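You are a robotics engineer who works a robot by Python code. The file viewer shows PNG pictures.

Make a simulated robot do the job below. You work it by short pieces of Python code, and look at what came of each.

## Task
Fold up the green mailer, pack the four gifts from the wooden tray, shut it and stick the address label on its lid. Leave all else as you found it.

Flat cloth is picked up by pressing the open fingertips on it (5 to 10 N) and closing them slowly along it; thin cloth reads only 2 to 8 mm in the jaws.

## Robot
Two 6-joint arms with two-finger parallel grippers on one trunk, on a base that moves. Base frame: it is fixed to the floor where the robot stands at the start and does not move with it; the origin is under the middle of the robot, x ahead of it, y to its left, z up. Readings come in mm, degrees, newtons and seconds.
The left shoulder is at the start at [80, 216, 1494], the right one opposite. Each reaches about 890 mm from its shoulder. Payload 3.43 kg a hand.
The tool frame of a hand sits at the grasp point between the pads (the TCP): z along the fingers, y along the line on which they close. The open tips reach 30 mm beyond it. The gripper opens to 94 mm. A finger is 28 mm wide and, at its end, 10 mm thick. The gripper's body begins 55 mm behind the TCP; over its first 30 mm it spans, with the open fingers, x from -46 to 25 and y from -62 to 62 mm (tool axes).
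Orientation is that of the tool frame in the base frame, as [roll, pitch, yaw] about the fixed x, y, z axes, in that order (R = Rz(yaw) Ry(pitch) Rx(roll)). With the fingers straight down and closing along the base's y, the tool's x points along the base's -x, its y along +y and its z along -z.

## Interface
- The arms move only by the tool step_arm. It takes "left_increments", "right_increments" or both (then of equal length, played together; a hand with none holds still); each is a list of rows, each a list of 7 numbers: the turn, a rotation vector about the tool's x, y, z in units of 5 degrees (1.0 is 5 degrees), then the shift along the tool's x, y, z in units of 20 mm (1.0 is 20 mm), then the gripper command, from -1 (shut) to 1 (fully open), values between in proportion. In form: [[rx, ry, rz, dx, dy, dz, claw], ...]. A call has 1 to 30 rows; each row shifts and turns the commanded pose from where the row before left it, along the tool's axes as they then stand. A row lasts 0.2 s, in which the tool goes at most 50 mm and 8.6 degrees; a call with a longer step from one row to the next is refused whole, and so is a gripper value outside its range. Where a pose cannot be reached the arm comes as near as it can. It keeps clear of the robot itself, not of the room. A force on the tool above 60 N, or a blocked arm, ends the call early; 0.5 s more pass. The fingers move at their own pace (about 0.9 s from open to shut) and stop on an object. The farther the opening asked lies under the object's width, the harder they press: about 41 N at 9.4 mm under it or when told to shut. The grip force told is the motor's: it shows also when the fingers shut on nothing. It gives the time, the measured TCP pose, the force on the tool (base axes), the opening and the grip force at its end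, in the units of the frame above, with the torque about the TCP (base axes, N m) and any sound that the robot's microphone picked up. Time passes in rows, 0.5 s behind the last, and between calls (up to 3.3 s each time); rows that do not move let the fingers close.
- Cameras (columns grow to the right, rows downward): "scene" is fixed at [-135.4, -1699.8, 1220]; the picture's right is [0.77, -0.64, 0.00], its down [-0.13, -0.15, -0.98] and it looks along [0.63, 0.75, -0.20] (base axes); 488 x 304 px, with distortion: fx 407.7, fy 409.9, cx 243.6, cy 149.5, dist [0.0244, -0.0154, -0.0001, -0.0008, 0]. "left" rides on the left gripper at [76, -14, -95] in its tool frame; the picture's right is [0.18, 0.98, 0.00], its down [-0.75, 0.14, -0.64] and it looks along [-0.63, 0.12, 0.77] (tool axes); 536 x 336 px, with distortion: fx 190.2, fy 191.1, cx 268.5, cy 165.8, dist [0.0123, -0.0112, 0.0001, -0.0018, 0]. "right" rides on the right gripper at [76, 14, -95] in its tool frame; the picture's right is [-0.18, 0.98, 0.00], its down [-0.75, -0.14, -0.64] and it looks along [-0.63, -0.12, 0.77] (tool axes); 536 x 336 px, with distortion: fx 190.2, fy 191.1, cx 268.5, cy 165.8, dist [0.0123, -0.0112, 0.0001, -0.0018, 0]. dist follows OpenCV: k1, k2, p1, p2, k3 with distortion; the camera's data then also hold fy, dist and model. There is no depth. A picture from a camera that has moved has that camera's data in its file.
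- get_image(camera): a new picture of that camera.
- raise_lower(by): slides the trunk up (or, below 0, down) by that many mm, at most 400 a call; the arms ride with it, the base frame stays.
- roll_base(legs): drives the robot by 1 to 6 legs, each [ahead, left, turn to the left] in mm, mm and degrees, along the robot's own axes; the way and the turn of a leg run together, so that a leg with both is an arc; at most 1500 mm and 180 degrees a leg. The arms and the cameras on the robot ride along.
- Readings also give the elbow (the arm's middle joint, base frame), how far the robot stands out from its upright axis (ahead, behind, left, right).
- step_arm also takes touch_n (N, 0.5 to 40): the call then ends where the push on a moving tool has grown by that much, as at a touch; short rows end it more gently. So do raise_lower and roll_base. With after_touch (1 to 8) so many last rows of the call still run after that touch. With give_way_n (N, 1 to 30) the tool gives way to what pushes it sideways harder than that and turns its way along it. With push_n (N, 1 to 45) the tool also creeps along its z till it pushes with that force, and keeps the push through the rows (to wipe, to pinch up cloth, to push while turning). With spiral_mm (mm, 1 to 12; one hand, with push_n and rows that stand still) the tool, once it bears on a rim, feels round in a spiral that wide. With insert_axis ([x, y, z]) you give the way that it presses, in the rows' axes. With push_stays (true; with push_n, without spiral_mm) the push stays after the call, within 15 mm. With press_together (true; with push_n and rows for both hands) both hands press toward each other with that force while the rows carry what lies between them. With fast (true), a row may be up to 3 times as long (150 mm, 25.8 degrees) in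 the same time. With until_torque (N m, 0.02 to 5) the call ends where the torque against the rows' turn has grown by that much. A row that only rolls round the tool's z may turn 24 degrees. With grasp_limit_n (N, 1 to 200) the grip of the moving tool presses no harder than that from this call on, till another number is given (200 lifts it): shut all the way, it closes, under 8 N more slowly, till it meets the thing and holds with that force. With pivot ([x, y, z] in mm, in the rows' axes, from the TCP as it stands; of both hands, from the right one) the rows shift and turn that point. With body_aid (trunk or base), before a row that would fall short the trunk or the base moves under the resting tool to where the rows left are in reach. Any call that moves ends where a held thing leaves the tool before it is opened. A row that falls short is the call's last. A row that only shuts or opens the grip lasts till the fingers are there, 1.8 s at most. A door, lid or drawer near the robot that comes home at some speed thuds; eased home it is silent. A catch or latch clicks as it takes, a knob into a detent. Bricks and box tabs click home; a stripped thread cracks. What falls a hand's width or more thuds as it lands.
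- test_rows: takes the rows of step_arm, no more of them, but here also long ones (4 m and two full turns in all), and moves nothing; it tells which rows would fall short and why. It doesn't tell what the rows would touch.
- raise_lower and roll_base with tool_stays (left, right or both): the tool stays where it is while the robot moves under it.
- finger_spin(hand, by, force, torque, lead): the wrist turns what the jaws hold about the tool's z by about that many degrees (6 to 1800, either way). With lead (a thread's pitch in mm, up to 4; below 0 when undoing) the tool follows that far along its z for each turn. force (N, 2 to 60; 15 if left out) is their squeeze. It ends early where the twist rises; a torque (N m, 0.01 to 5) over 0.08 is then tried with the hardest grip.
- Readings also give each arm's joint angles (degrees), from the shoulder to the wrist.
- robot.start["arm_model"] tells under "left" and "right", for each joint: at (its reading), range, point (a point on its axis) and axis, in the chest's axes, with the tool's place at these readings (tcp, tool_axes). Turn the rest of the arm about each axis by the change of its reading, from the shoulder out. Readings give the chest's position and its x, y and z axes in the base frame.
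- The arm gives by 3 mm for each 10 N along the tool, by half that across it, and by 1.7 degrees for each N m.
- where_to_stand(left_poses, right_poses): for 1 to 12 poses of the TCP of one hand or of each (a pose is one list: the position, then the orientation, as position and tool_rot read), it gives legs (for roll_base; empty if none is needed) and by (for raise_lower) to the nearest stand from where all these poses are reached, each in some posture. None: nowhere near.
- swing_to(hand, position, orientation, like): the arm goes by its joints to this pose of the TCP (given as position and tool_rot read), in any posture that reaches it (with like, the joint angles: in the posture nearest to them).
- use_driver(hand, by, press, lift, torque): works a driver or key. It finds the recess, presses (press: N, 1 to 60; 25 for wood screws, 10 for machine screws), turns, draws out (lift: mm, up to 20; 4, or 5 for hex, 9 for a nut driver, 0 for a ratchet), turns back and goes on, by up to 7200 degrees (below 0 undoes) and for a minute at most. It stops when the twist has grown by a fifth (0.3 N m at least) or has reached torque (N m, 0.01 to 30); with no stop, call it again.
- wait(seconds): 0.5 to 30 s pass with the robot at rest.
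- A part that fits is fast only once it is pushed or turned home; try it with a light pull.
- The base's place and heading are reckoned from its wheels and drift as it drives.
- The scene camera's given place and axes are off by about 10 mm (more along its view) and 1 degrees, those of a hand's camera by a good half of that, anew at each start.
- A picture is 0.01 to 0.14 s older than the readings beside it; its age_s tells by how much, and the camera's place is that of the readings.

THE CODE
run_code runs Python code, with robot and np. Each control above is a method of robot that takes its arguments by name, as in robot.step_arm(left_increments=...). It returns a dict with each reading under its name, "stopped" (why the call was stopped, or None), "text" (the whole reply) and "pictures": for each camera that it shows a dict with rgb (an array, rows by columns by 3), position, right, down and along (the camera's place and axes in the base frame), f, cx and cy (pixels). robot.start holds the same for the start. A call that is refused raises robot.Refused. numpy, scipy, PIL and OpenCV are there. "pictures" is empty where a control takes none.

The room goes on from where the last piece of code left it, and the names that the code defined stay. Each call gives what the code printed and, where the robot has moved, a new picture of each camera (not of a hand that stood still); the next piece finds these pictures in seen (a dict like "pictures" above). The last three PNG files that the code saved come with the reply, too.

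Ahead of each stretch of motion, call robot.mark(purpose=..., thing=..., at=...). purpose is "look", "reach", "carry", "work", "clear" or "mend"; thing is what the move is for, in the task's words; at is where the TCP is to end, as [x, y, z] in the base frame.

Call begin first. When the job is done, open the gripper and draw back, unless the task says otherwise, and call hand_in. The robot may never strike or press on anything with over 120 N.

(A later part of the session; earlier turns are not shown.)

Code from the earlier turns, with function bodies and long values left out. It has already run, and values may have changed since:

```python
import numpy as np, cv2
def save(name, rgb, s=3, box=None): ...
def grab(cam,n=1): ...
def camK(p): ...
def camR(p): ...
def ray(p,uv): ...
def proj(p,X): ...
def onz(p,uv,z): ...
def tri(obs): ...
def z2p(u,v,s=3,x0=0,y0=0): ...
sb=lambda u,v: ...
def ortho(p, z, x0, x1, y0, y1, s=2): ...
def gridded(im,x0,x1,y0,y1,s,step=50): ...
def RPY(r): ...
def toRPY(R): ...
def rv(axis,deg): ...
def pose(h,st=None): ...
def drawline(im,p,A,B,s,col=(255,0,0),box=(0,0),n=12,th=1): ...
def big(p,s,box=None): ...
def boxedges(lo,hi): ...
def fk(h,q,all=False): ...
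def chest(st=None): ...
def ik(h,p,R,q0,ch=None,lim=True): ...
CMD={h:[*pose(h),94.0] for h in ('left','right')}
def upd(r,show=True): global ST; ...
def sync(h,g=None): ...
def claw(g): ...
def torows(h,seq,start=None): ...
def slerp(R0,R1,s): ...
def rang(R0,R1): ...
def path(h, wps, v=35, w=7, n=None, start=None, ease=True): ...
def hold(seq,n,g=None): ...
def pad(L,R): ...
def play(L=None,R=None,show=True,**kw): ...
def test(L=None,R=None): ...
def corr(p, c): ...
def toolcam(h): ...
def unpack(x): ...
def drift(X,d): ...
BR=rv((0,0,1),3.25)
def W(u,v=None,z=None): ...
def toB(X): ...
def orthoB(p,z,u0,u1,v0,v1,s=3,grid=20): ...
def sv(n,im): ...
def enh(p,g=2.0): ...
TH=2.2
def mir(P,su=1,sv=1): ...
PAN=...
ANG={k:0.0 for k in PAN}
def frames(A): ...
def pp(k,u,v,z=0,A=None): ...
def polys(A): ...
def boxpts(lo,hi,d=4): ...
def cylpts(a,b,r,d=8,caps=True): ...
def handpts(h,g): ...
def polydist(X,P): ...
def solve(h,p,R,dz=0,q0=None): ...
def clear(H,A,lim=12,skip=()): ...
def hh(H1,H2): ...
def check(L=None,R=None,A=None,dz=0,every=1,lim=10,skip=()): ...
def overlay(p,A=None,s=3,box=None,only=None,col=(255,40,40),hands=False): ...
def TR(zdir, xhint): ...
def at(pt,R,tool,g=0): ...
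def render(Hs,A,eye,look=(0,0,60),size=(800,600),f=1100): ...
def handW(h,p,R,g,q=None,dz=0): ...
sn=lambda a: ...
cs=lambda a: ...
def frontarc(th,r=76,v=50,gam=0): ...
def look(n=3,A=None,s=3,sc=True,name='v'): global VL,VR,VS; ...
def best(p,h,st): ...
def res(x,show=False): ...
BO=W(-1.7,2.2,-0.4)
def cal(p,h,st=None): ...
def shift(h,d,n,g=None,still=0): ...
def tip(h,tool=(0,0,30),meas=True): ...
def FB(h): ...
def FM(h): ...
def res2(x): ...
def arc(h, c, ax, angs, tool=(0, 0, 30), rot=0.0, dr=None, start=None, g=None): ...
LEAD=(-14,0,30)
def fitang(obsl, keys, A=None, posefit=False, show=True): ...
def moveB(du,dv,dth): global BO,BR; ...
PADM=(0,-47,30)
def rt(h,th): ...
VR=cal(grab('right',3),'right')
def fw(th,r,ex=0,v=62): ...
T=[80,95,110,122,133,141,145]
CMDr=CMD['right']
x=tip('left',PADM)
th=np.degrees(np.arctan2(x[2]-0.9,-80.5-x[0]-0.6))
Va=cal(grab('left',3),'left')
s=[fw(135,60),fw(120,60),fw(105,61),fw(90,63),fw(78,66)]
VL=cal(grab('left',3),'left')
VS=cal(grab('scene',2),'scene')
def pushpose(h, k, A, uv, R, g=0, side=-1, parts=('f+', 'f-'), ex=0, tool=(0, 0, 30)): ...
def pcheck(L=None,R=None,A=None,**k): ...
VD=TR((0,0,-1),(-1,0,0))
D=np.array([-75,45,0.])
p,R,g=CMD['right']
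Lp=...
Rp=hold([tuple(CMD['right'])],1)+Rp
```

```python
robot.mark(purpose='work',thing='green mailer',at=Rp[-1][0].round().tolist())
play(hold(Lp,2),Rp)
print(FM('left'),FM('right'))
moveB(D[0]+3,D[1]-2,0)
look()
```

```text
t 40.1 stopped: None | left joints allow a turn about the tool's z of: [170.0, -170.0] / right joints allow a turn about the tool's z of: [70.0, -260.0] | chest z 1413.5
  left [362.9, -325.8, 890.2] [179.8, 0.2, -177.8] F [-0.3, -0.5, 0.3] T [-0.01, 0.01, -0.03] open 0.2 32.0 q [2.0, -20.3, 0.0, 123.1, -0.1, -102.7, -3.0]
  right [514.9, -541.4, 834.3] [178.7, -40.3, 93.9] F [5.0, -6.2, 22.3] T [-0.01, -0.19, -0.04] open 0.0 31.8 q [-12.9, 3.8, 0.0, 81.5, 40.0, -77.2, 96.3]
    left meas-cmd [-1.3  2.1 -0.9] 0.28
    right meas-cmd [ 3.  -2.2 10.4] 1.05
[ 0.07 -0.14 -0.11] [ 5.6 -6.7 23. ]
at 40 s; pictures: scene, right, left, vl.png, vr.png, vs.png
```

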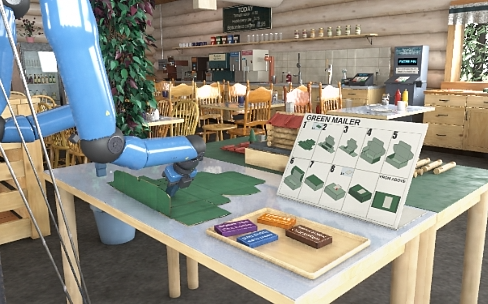

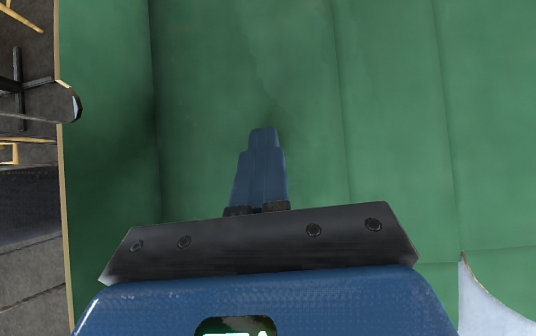

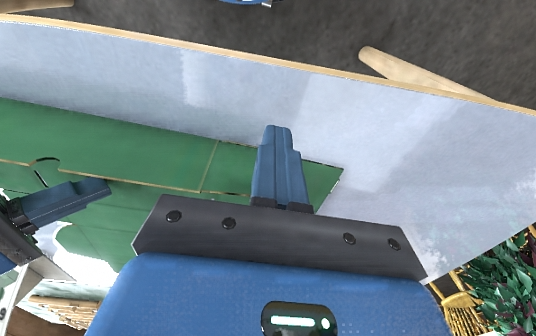

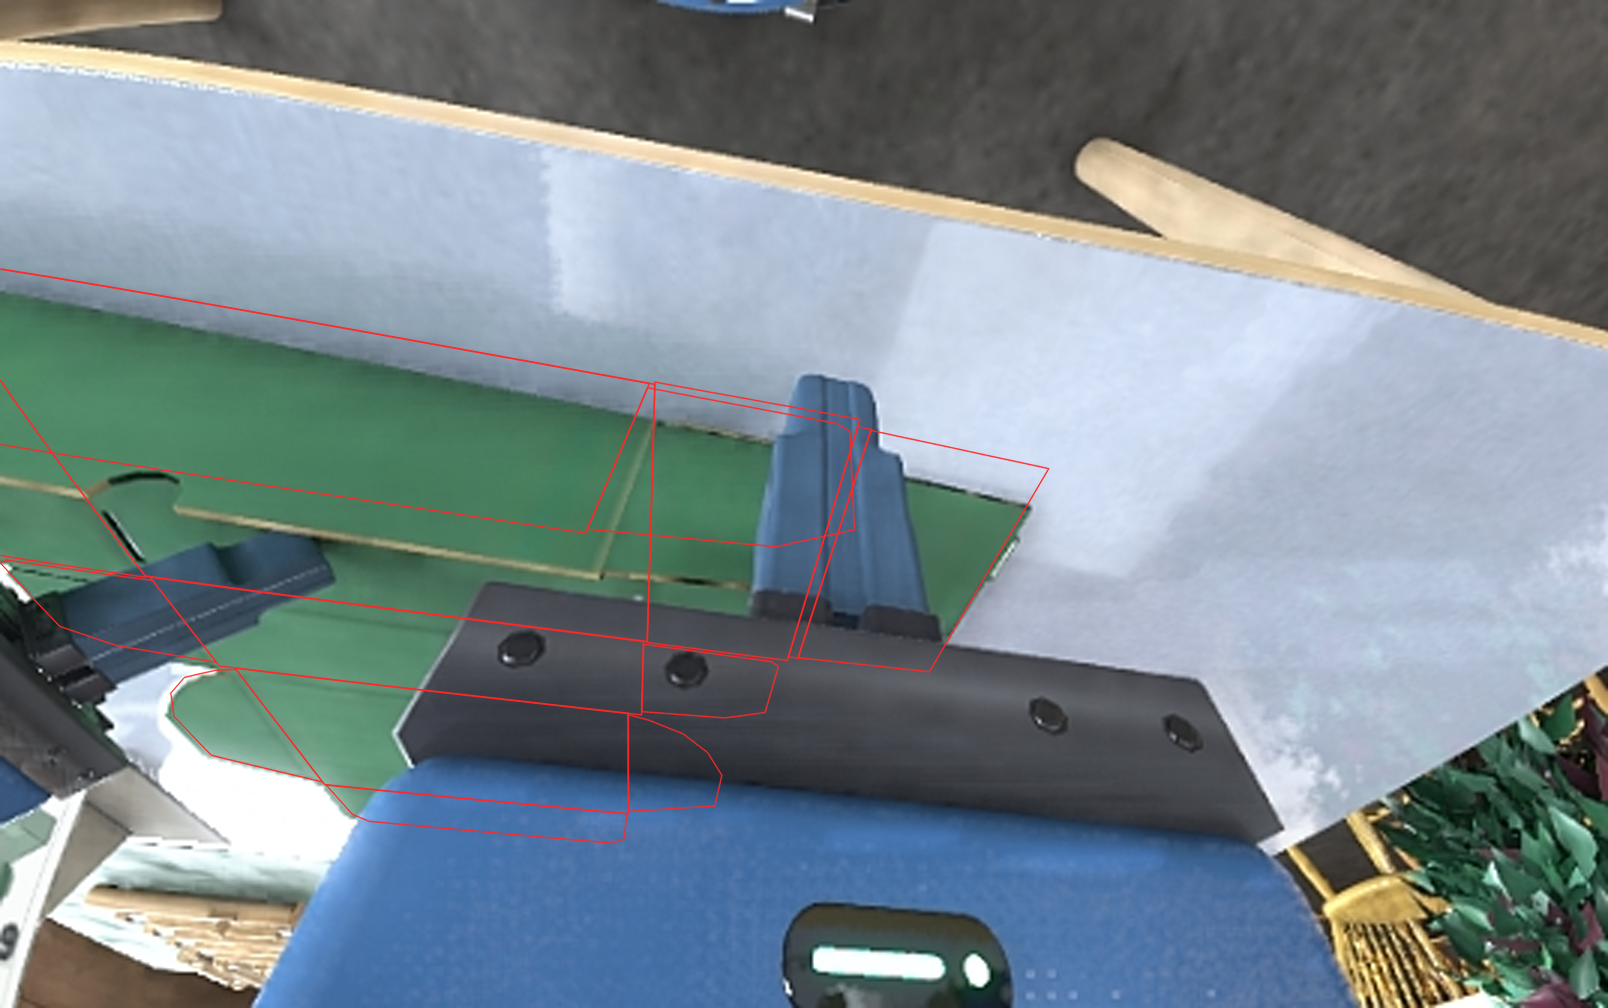

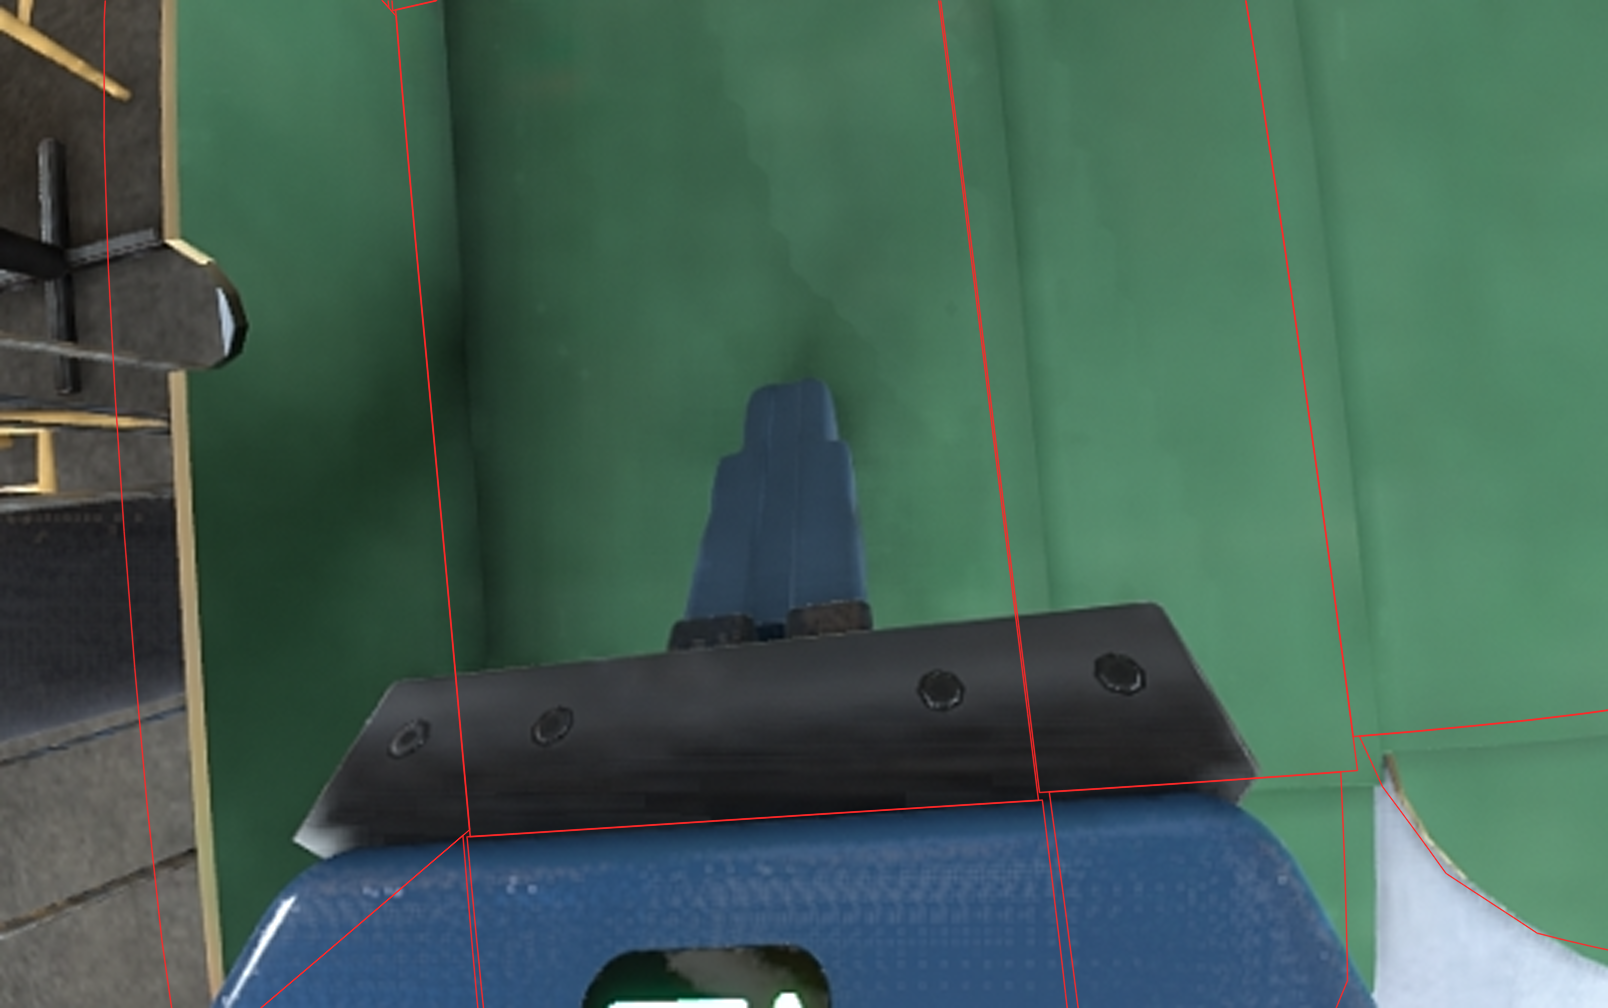

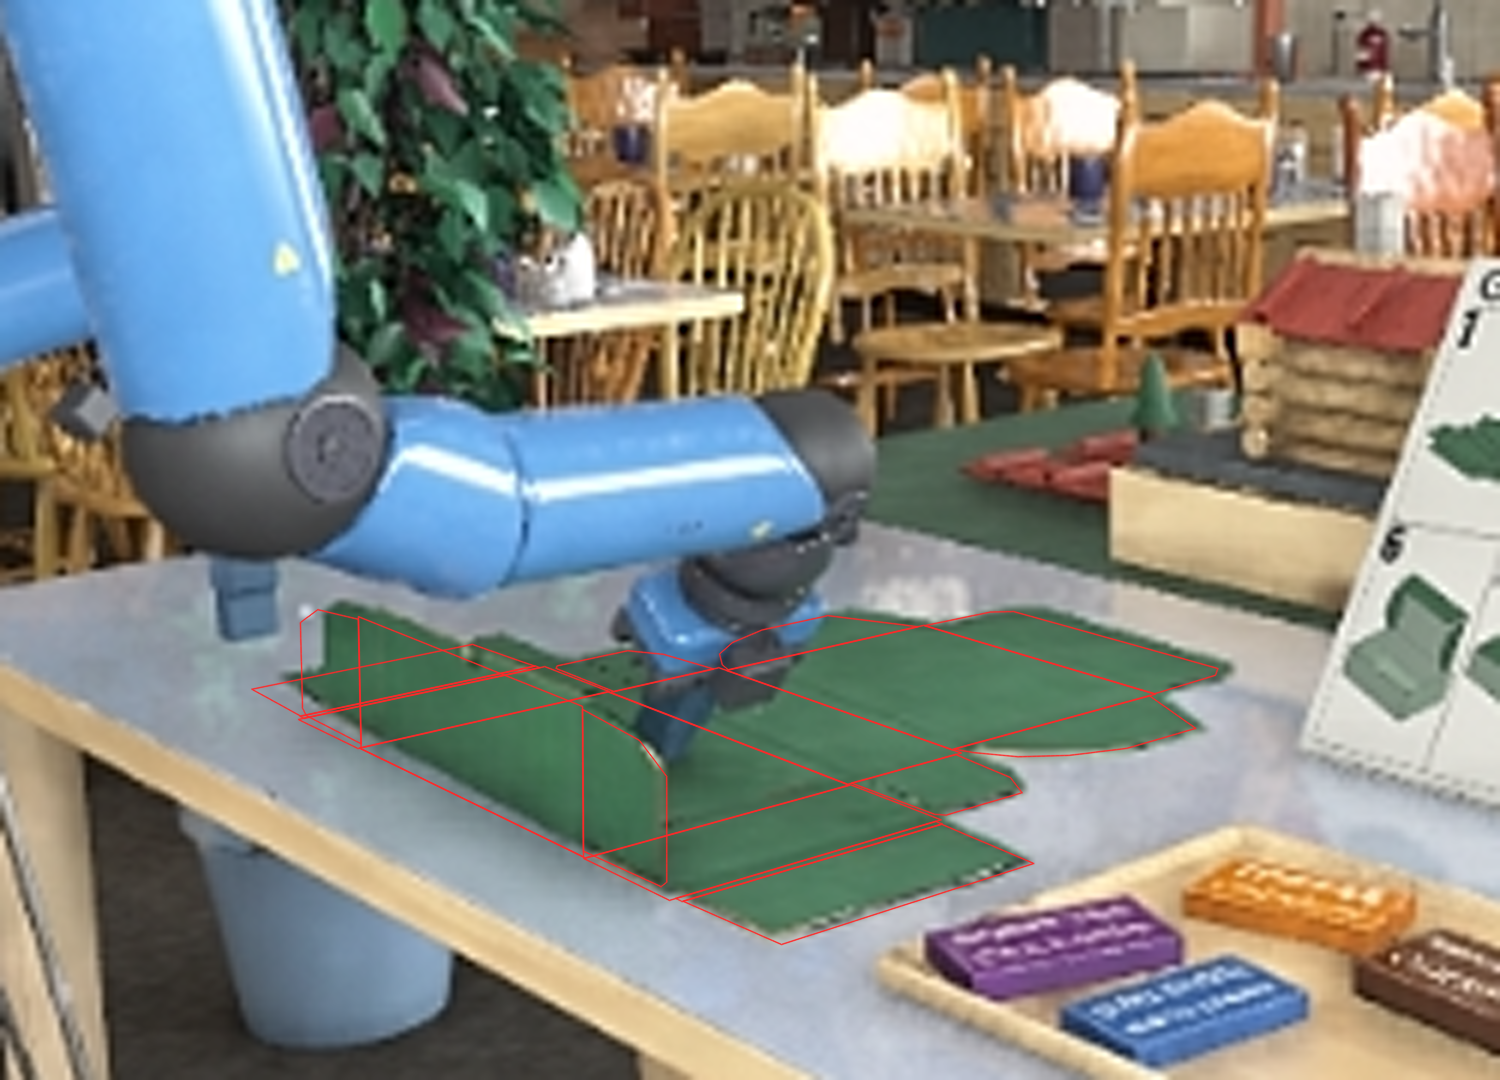

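```python
t=TH/2
x=fitang([(VL,'F',(-157,122.5,0),z2p(600,576)),(VL,'F',(-157,11,0),z2p(176,510)),(VL,'F',(-157,-11,0),z2p(86,496)),(VL,'floor',(-81.5,122.5,-t),z2p(653,420)),(VL,'Li',(-74.7,284.5,t),z2p(1029,508)),(VL,'floor',(58,-119.3,t),z2p(142,561)),(VL,'floor',(25.4,-119.3,t),z2p(104,511)),
(VR,'F',(-157,11,0),z2p(168,241)),(VR,'F',(-157,-11,0),z2p(177,372)),(VR,'lid',(160,-115,t),z2p(1386,757))],['F'],posefit=True)
ANG['F']=x[0]; moveB(*x[1:]); print(BO,toRPY(BR))
sv('a',overlay(VL));sv('b',overlay(VS,None,8,(60,130,280,240)))
print(tip('right',LEAD),tip('left'))
```

```text
{'F': 93.3} pose [12.61  0.5  -1.8 ] rms 1.46 [-0.7 -0.3 -1.5 -1.3 -1.2 -1.7  1.2 -0.7  0.7  0.4 -1.7 -0.5 -0.8 -0.2  1.9 -2.   0.4 -1.6  4.2 -0.2]
[ 496.61 -502.48  801.1 ] [0.  0.  0.4]
[ 18.16 -30.3    1.27] [-132.37  177.72   59.1 ]
at 40 s; pictures: a.png, b.png
```

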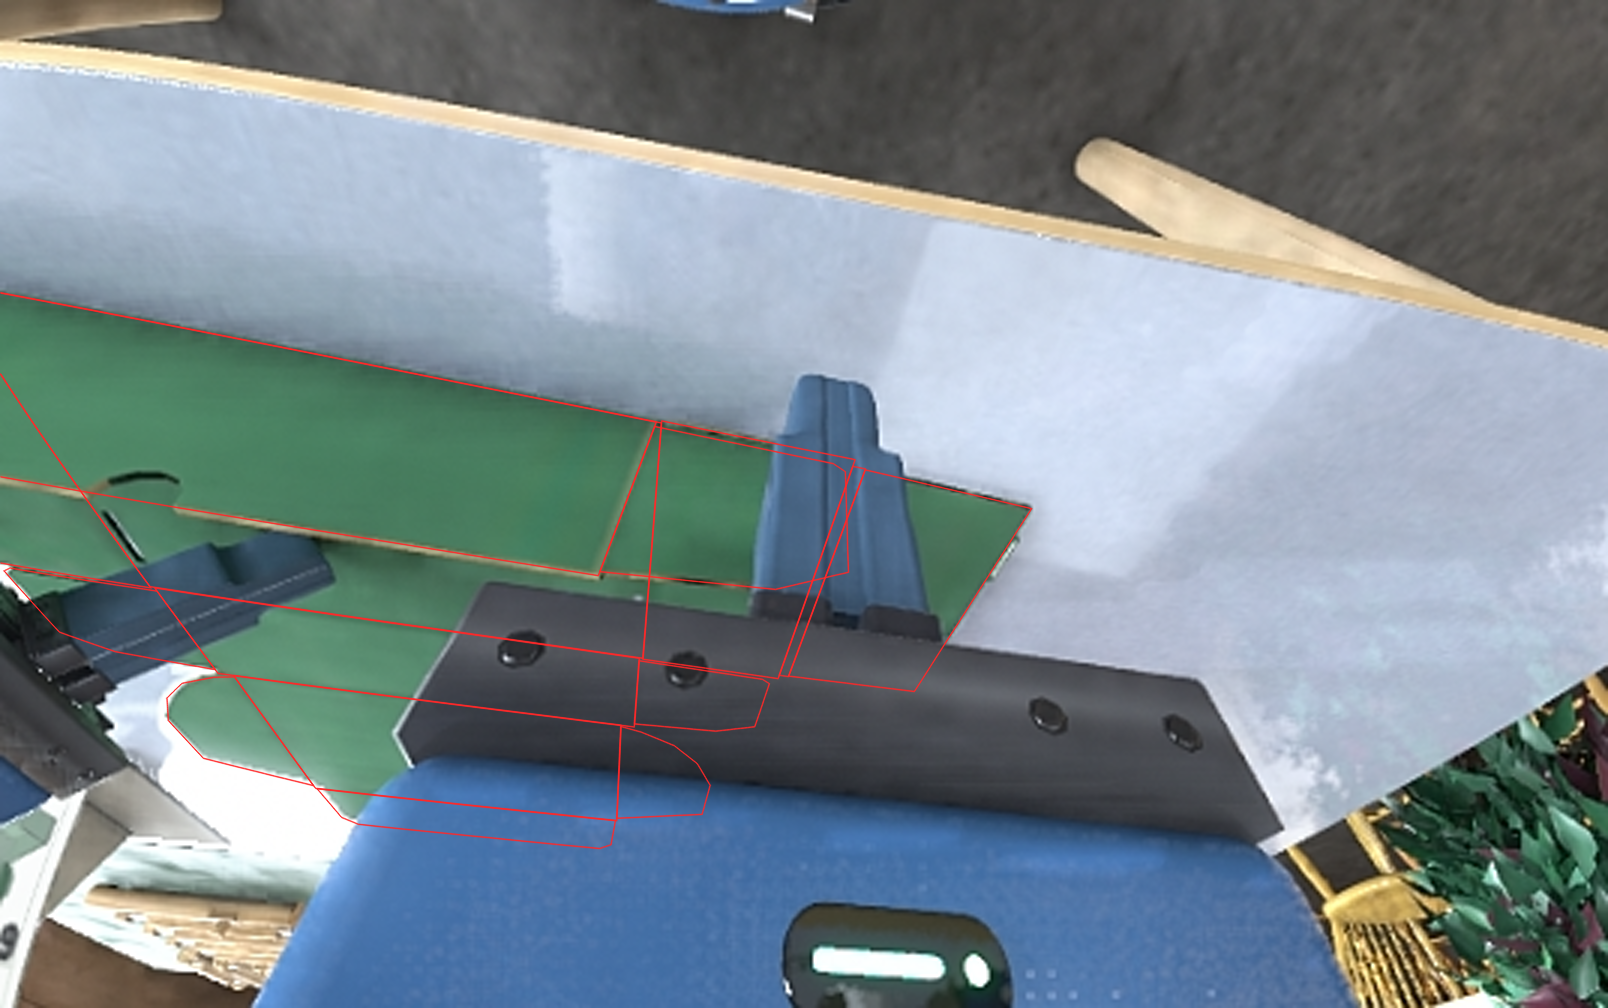

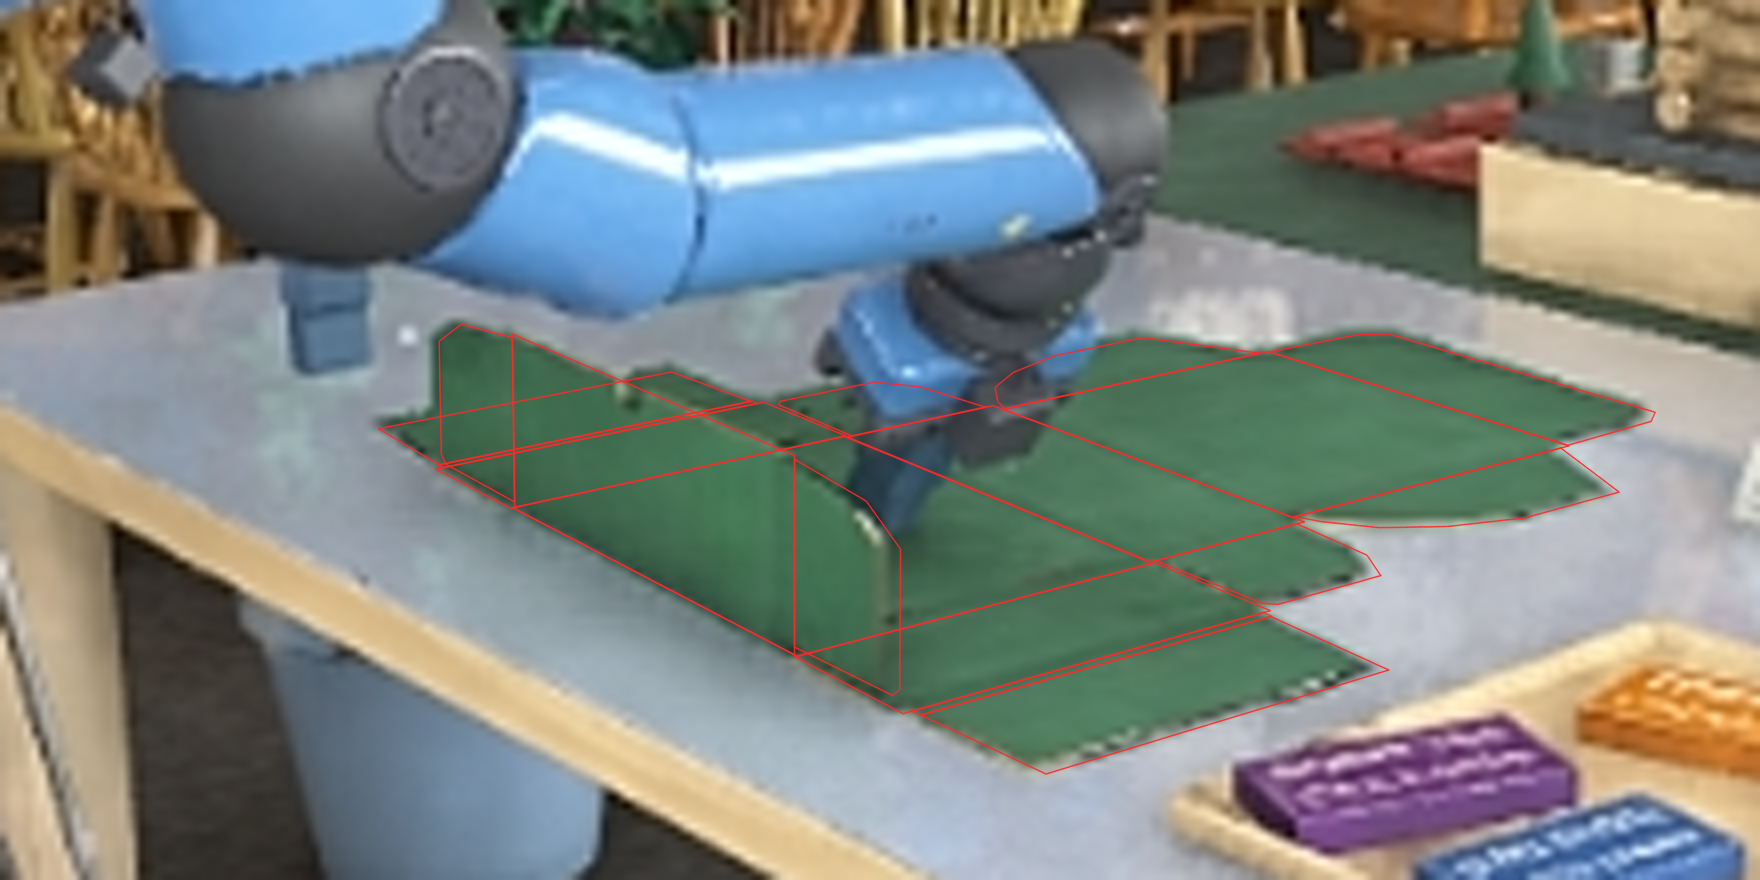

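```python
VD=TR((0,0,-1),(-1,0,0))
E=[0,12,26,42,58,74,90,104,117,128,135,137]
AA=[{**ANG,'F':92,'eFL':e} for e in E]
sw=[pushpose('left','eFL',a,(-93,176),VD,ex=0 if a['eFL']==0 else 1.5) for a in AA]
app=path('left',[(sw[0][0]+BR@np.array([-10,0,4]),VD,0)],v=25)
pcheck(app+sw,None,[AA[0]]*len(app)+AA,lim=10,every=2)
robot.mark(purpose='work',thing='green mailer',at=sw[-1][0].round().tolist())
play(hold(app+sw,2),shift('right',(2,-2,0),2))
print(FM('left'),FM('right'),tip('left'))
look(A=AA[-1])
```

```text
0  l q[2, -20, 121, 0, -102, -3] {} r q {'f+:floor': 0.2, 'f+:table': 2.4, 'f-:floor': -0.0, 'f-:table': 2.2} hh 184.5
2  l q[1, -17, 114, 0, -97, -4] {} r q {'f+:floor': 0.2, 'f+:table': 2.4, 'f-:floor': -0.0, 'f-:table': 2.2} hh 175.6
4  l q[1, -15, 110, 0, -96, -4] {'f+:eFL': -0.0, 'f-:eFL': -0.0} r q {'f+:floor': 0.2, 'f+:table': 2.4, 'f-:floor': -0.0, 'f-:table': 2.2} hh 169.9
6  l q[1, -11, 107, 0, -96, -4] {'f+:eFL': 4.3, 'f-:eFL': -1.1} r q {'f+:floor': 0.2, 'f+:table': 2.4, 'f-:floor': -0.0, 'f-:table': 2.2} hh 164.4
8  l q[-1, -7, 103, 0, -96, -2] {'f-:eFL': -1.1} r q {'f+:floor': 0.2, 'f+:table': 2.4, 'f-:floor': -0.0, 'f-:table': 2.2} hh 146.8
10  l q[-6, -4, 100, 0, -96, 4] {'f+:Lo': 9.5, 'f-:floor': 9.8, 'f-:eFL': -0.7, 'f-:Lo': 9.5} r q {'f+:floor': 0.2, 'f+:table': 2.4, 'f-:floor': -0.0, 'f-:table': 2.2} hh 115.2
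12  l q[-10, -3, 99, 0, -96, 7] {'f+:floor': 9.4, 'f+:Lo': 9.4, 'f-:floor': 9.4, 'f-:eFL': -1.1} r q {'f+:floor': 0.2, 'f+:table': 2.4, 'f-:floor': -0.0, 'f-:table': 2.2} hh 94.5
14  l q[-13, -3, 99, 0, -96, 10] {'f+:floor': 9.5, 'f+:eFL': 9.1, 'f-:floor': 9.5, 'f-:eFL': -1.1} r q {'f+:floor': 0.2, 'f+:table': 2.4, 'f-:floor': -0.0, 'f-:table': 2.2} hh 78.6
15  l q[-13, -3, 99, 0, -96, 10] {'f+:floor': 9.6, 'f+:eFL': 8.7, 'f-:floor': 9.6, 'f-:eFL': -1.1} r q {'f+:floor': 0.2, 'f+:table': 2.4, 'f-:floor': -0.0, 'f-:table': 2.2} hh 76.9
t 43.8 stopped: None | left joints allow a turn about the tool's z of: [180.0, -160.0] / right joints allow a turn about the tool's z of: [70.0, -260.0] | chest z 1412.9
  left [464.6, -400.5, 840.3] [179.6, -0.5, -179.5] F [-8.3, 8.0, -1.5] T [0.1, 0.08, 0.04] open 0.2 31.9 q [-12.5, -3.5, 0.0, 99.2, -0.3, -96.3, 9.8]
  right [517.2, -544.6, 834.0] [178.7, -39.9, 93.9] F [5.5, -8.6, 21.7] T [-0.04, -0.2, -0.06] open 0.0 32.1 q [-12.5, 4.0, 0.0, 81.3, 39.8, -77.5, 96.1]
    left meas-cmd [-3.5  4.1 -1.5] 0.65
    right meas-cmd [ 3.3 -3.4 10.1] 1.02
[-7.73  9.2  -1.05] [ 6.02 -9.   23.1 ] [-31.56 102.41   9.2 ]
at 44 s; pictures: scene, left, vl.png, vr.png, vs.png
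```

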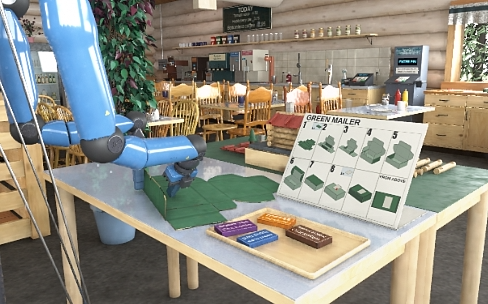

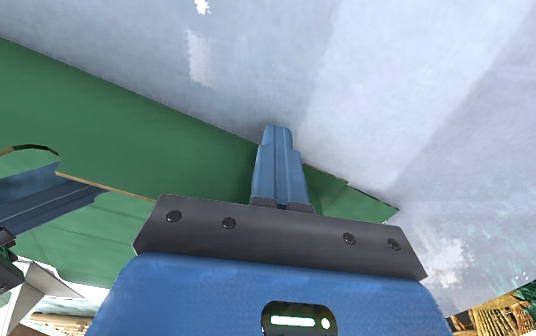

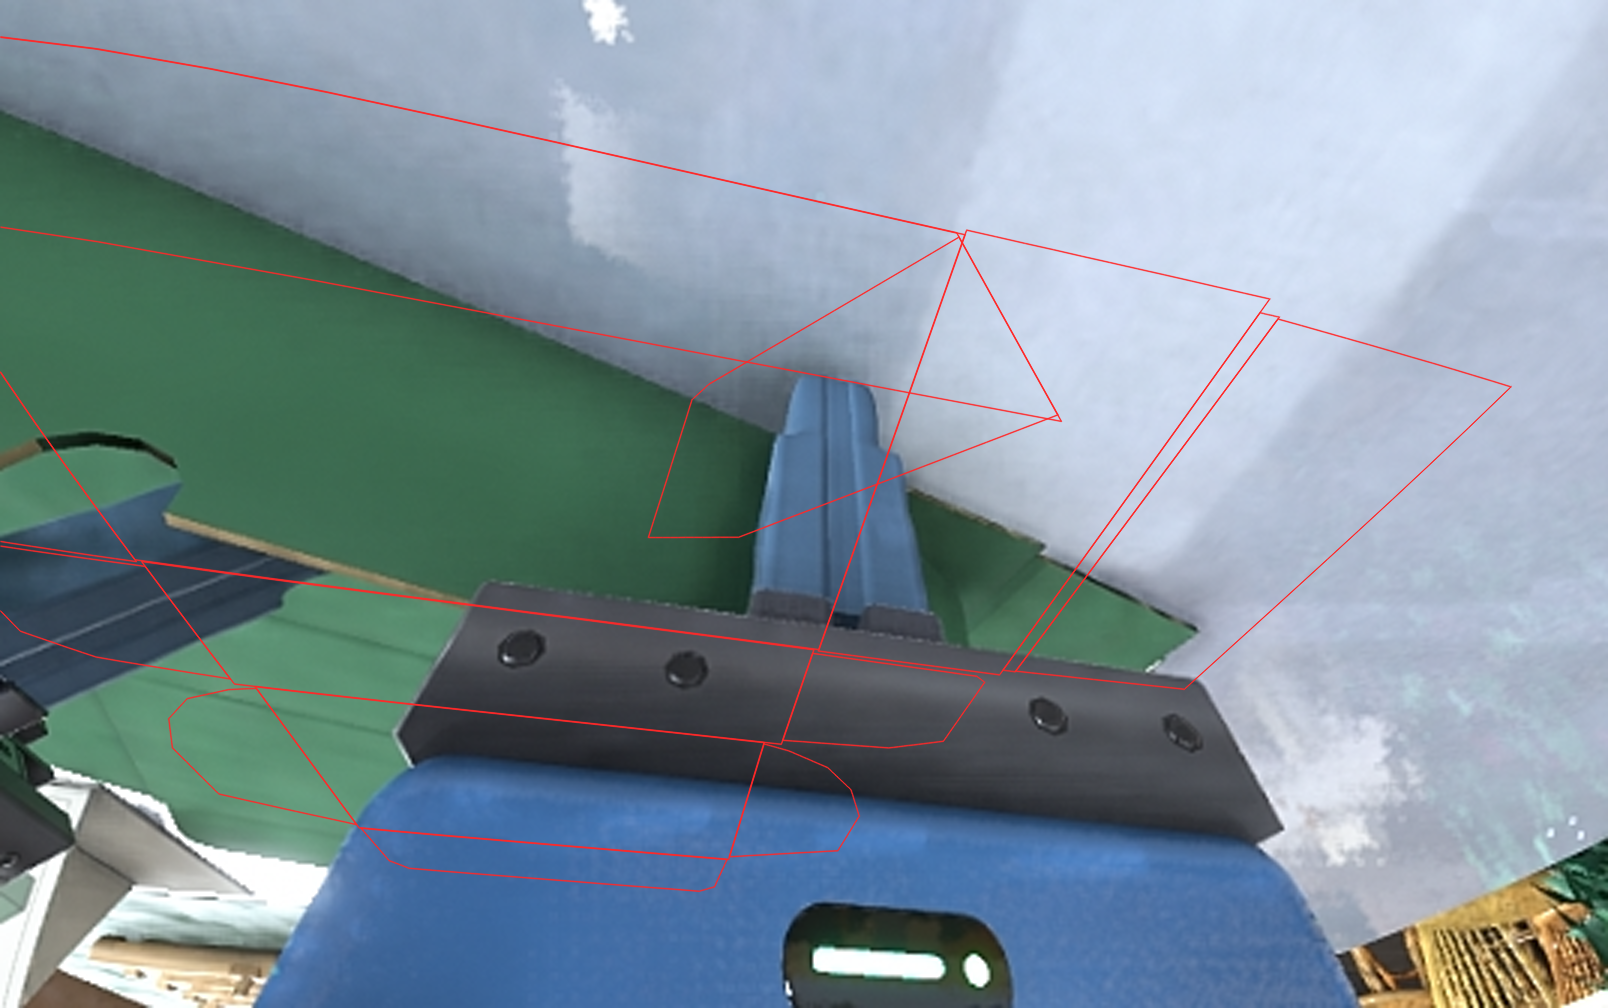

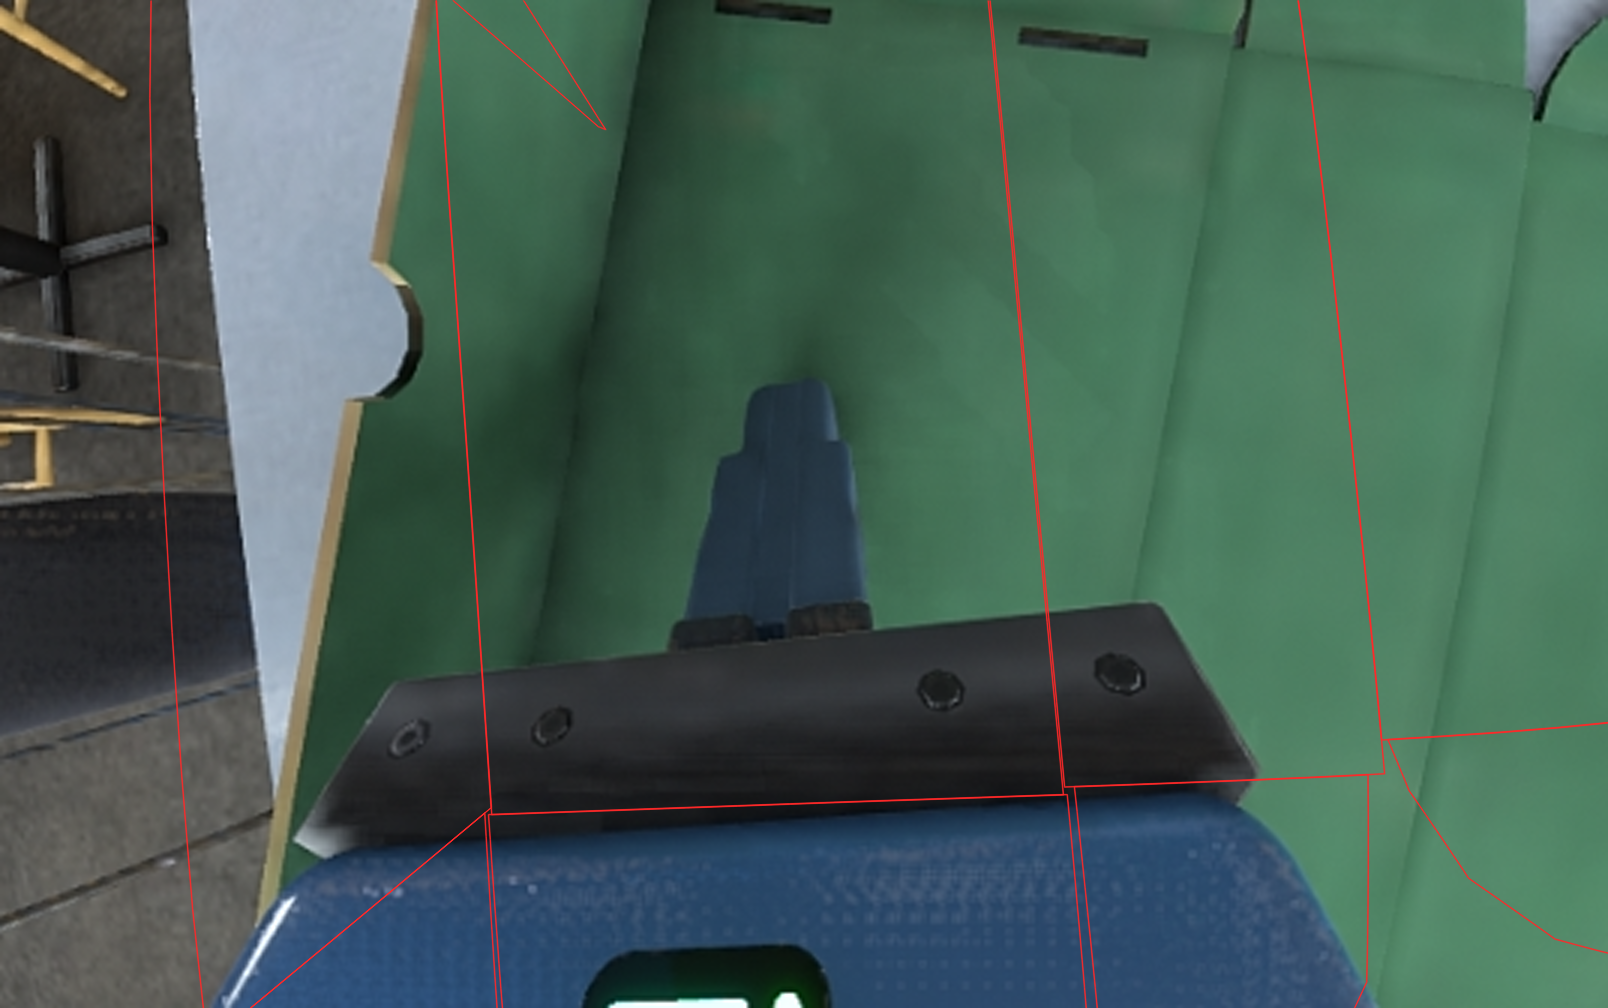

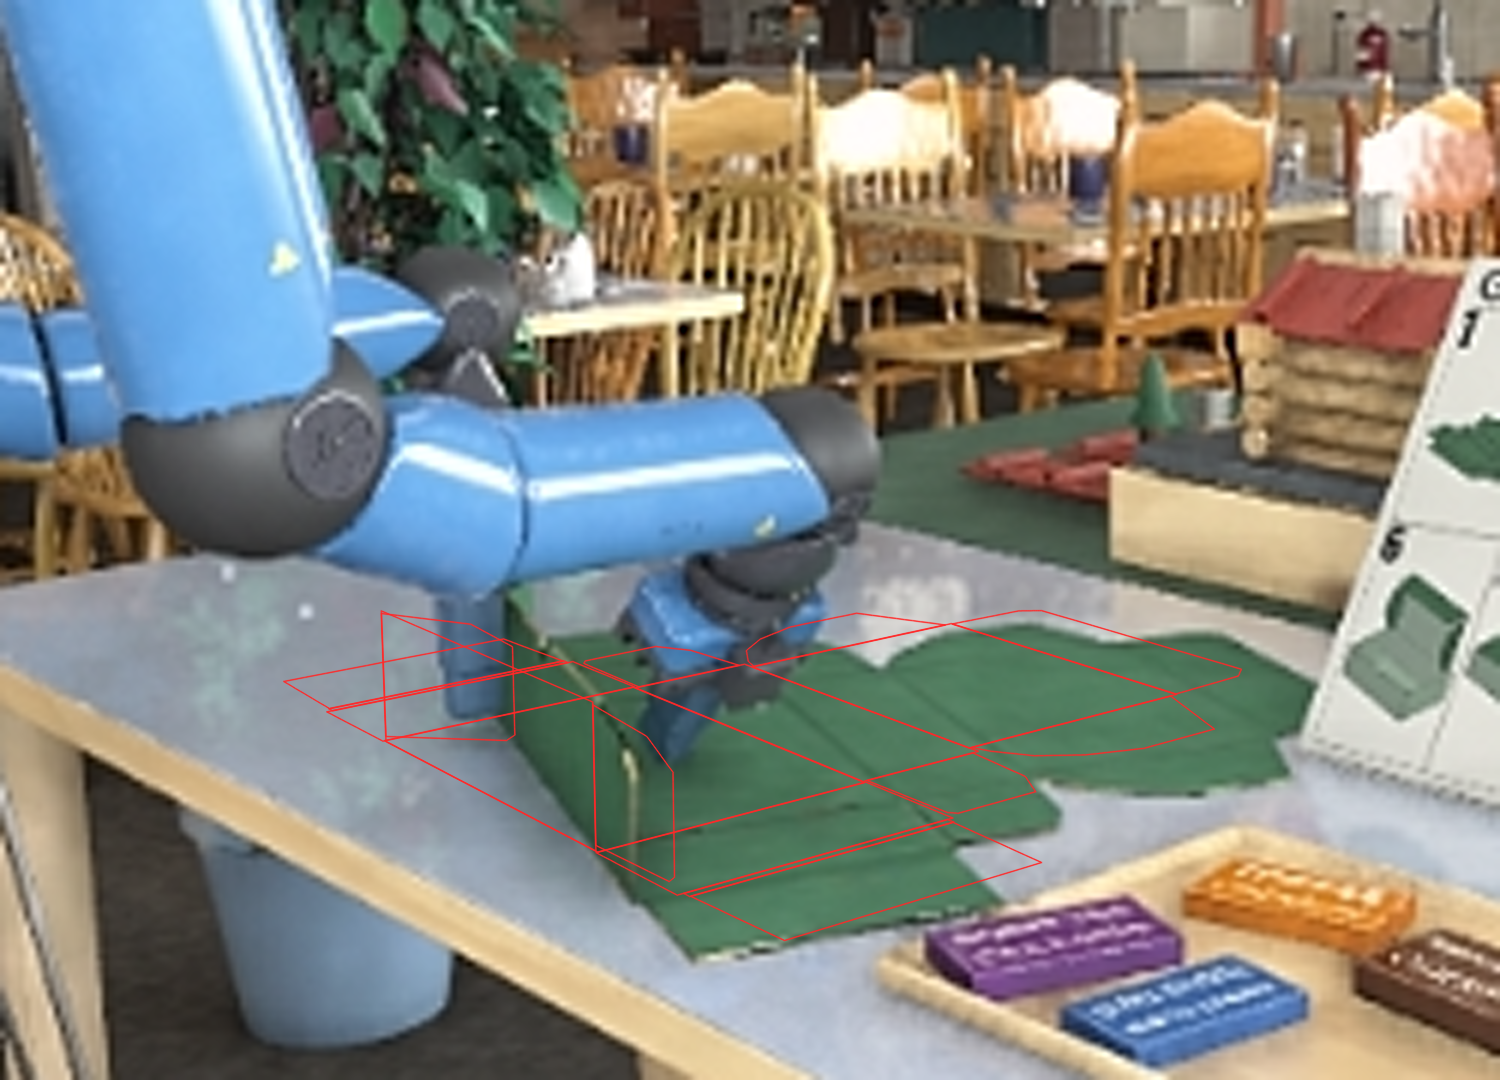

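```python
VL=cal(grab('left',8),'left')
x=fitang([(VL,'F',(-157,11,0),z2p(166,520)),(VL,'Li',(-74.7,284.5,t),z2p(1197,630)),(VL,'Lo',(-81.5,203,t),z2p(1046,546)),
(VR,'F',(-157,11,0),z2p(380,263)),(VR,'F',(-157,-11,0),z2p(355,401)),(VR,'floor',(-59.7,119.3,t),z2p(717,5)),(VR,'floor',(-26.8,119.3,t),z2p(830,16)),(VR,'floor',(25.4,119.3,t),z2p(1020,36)),(VR,'floor',(58,119.3,t),z2p(1147,49)),(VR,'lid',(160,115,t),z2p(1538,118))],['F'],posefit=True)
ANG['F']=x[0]; moveB(*x[1:]); print(BO,toRPY(BR))
sv('a',big(enh(VL,1),12,(285,145,405,230)));sv('b',overlay(VS,None,8,(60,130,280,240)));sv('c',overlay(VL,None,12,(285,145,405,230)))
print(tip('right',LEAD),tip('left'))
for k in ('Ri','tuck','dR'): print(k,W(polys(ANG)[k]).round(0).tolist())
```

```text
{'F': 94.9} pose [ 31.74 -30.59 -15.3 ] rms 1.14 [ 0.1 -4.1  0.3 -0.8 -0.4 -0.1  0.4 -0.3  0.4 -0.2 -0.1  0.2  0.1  0.2  0.1 -0.3 -0.7 -0.3  2.6  0.6]
[ 528.56 -532.86  801.1 ] [  0.    0.  -14.9]
[-10.05  -6.01   0.91] [-96.15 111.59   9.2 ]
Ri [[400.0, -714.0, 801.0], [550.0, -754.0, 801.0], [527.0, -827.0, 801.0], [383.0, -789.0, 801.0]]
tuck [[806.0, -724.0, 801.0], [860.0, -735.0, 801.0], [874.0, -728.0, 801.0], [925.0, -535.0, 801.0], [916.0, -522.0, 801.0], [864.0, -505.0, 801.0]]
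dR [[655.0, -684.0, 801.0], [655.0, -698.0, 801.0], [662.0, -724.0, 801.0], [679.0, -747.0, 801.0], [706.0, -767.0, 801.0], [758.0, -781.0, 801.0], [801.0, -723.0, 801.0]]
at 44 s; pictures: a.png, b.png, c.png
```

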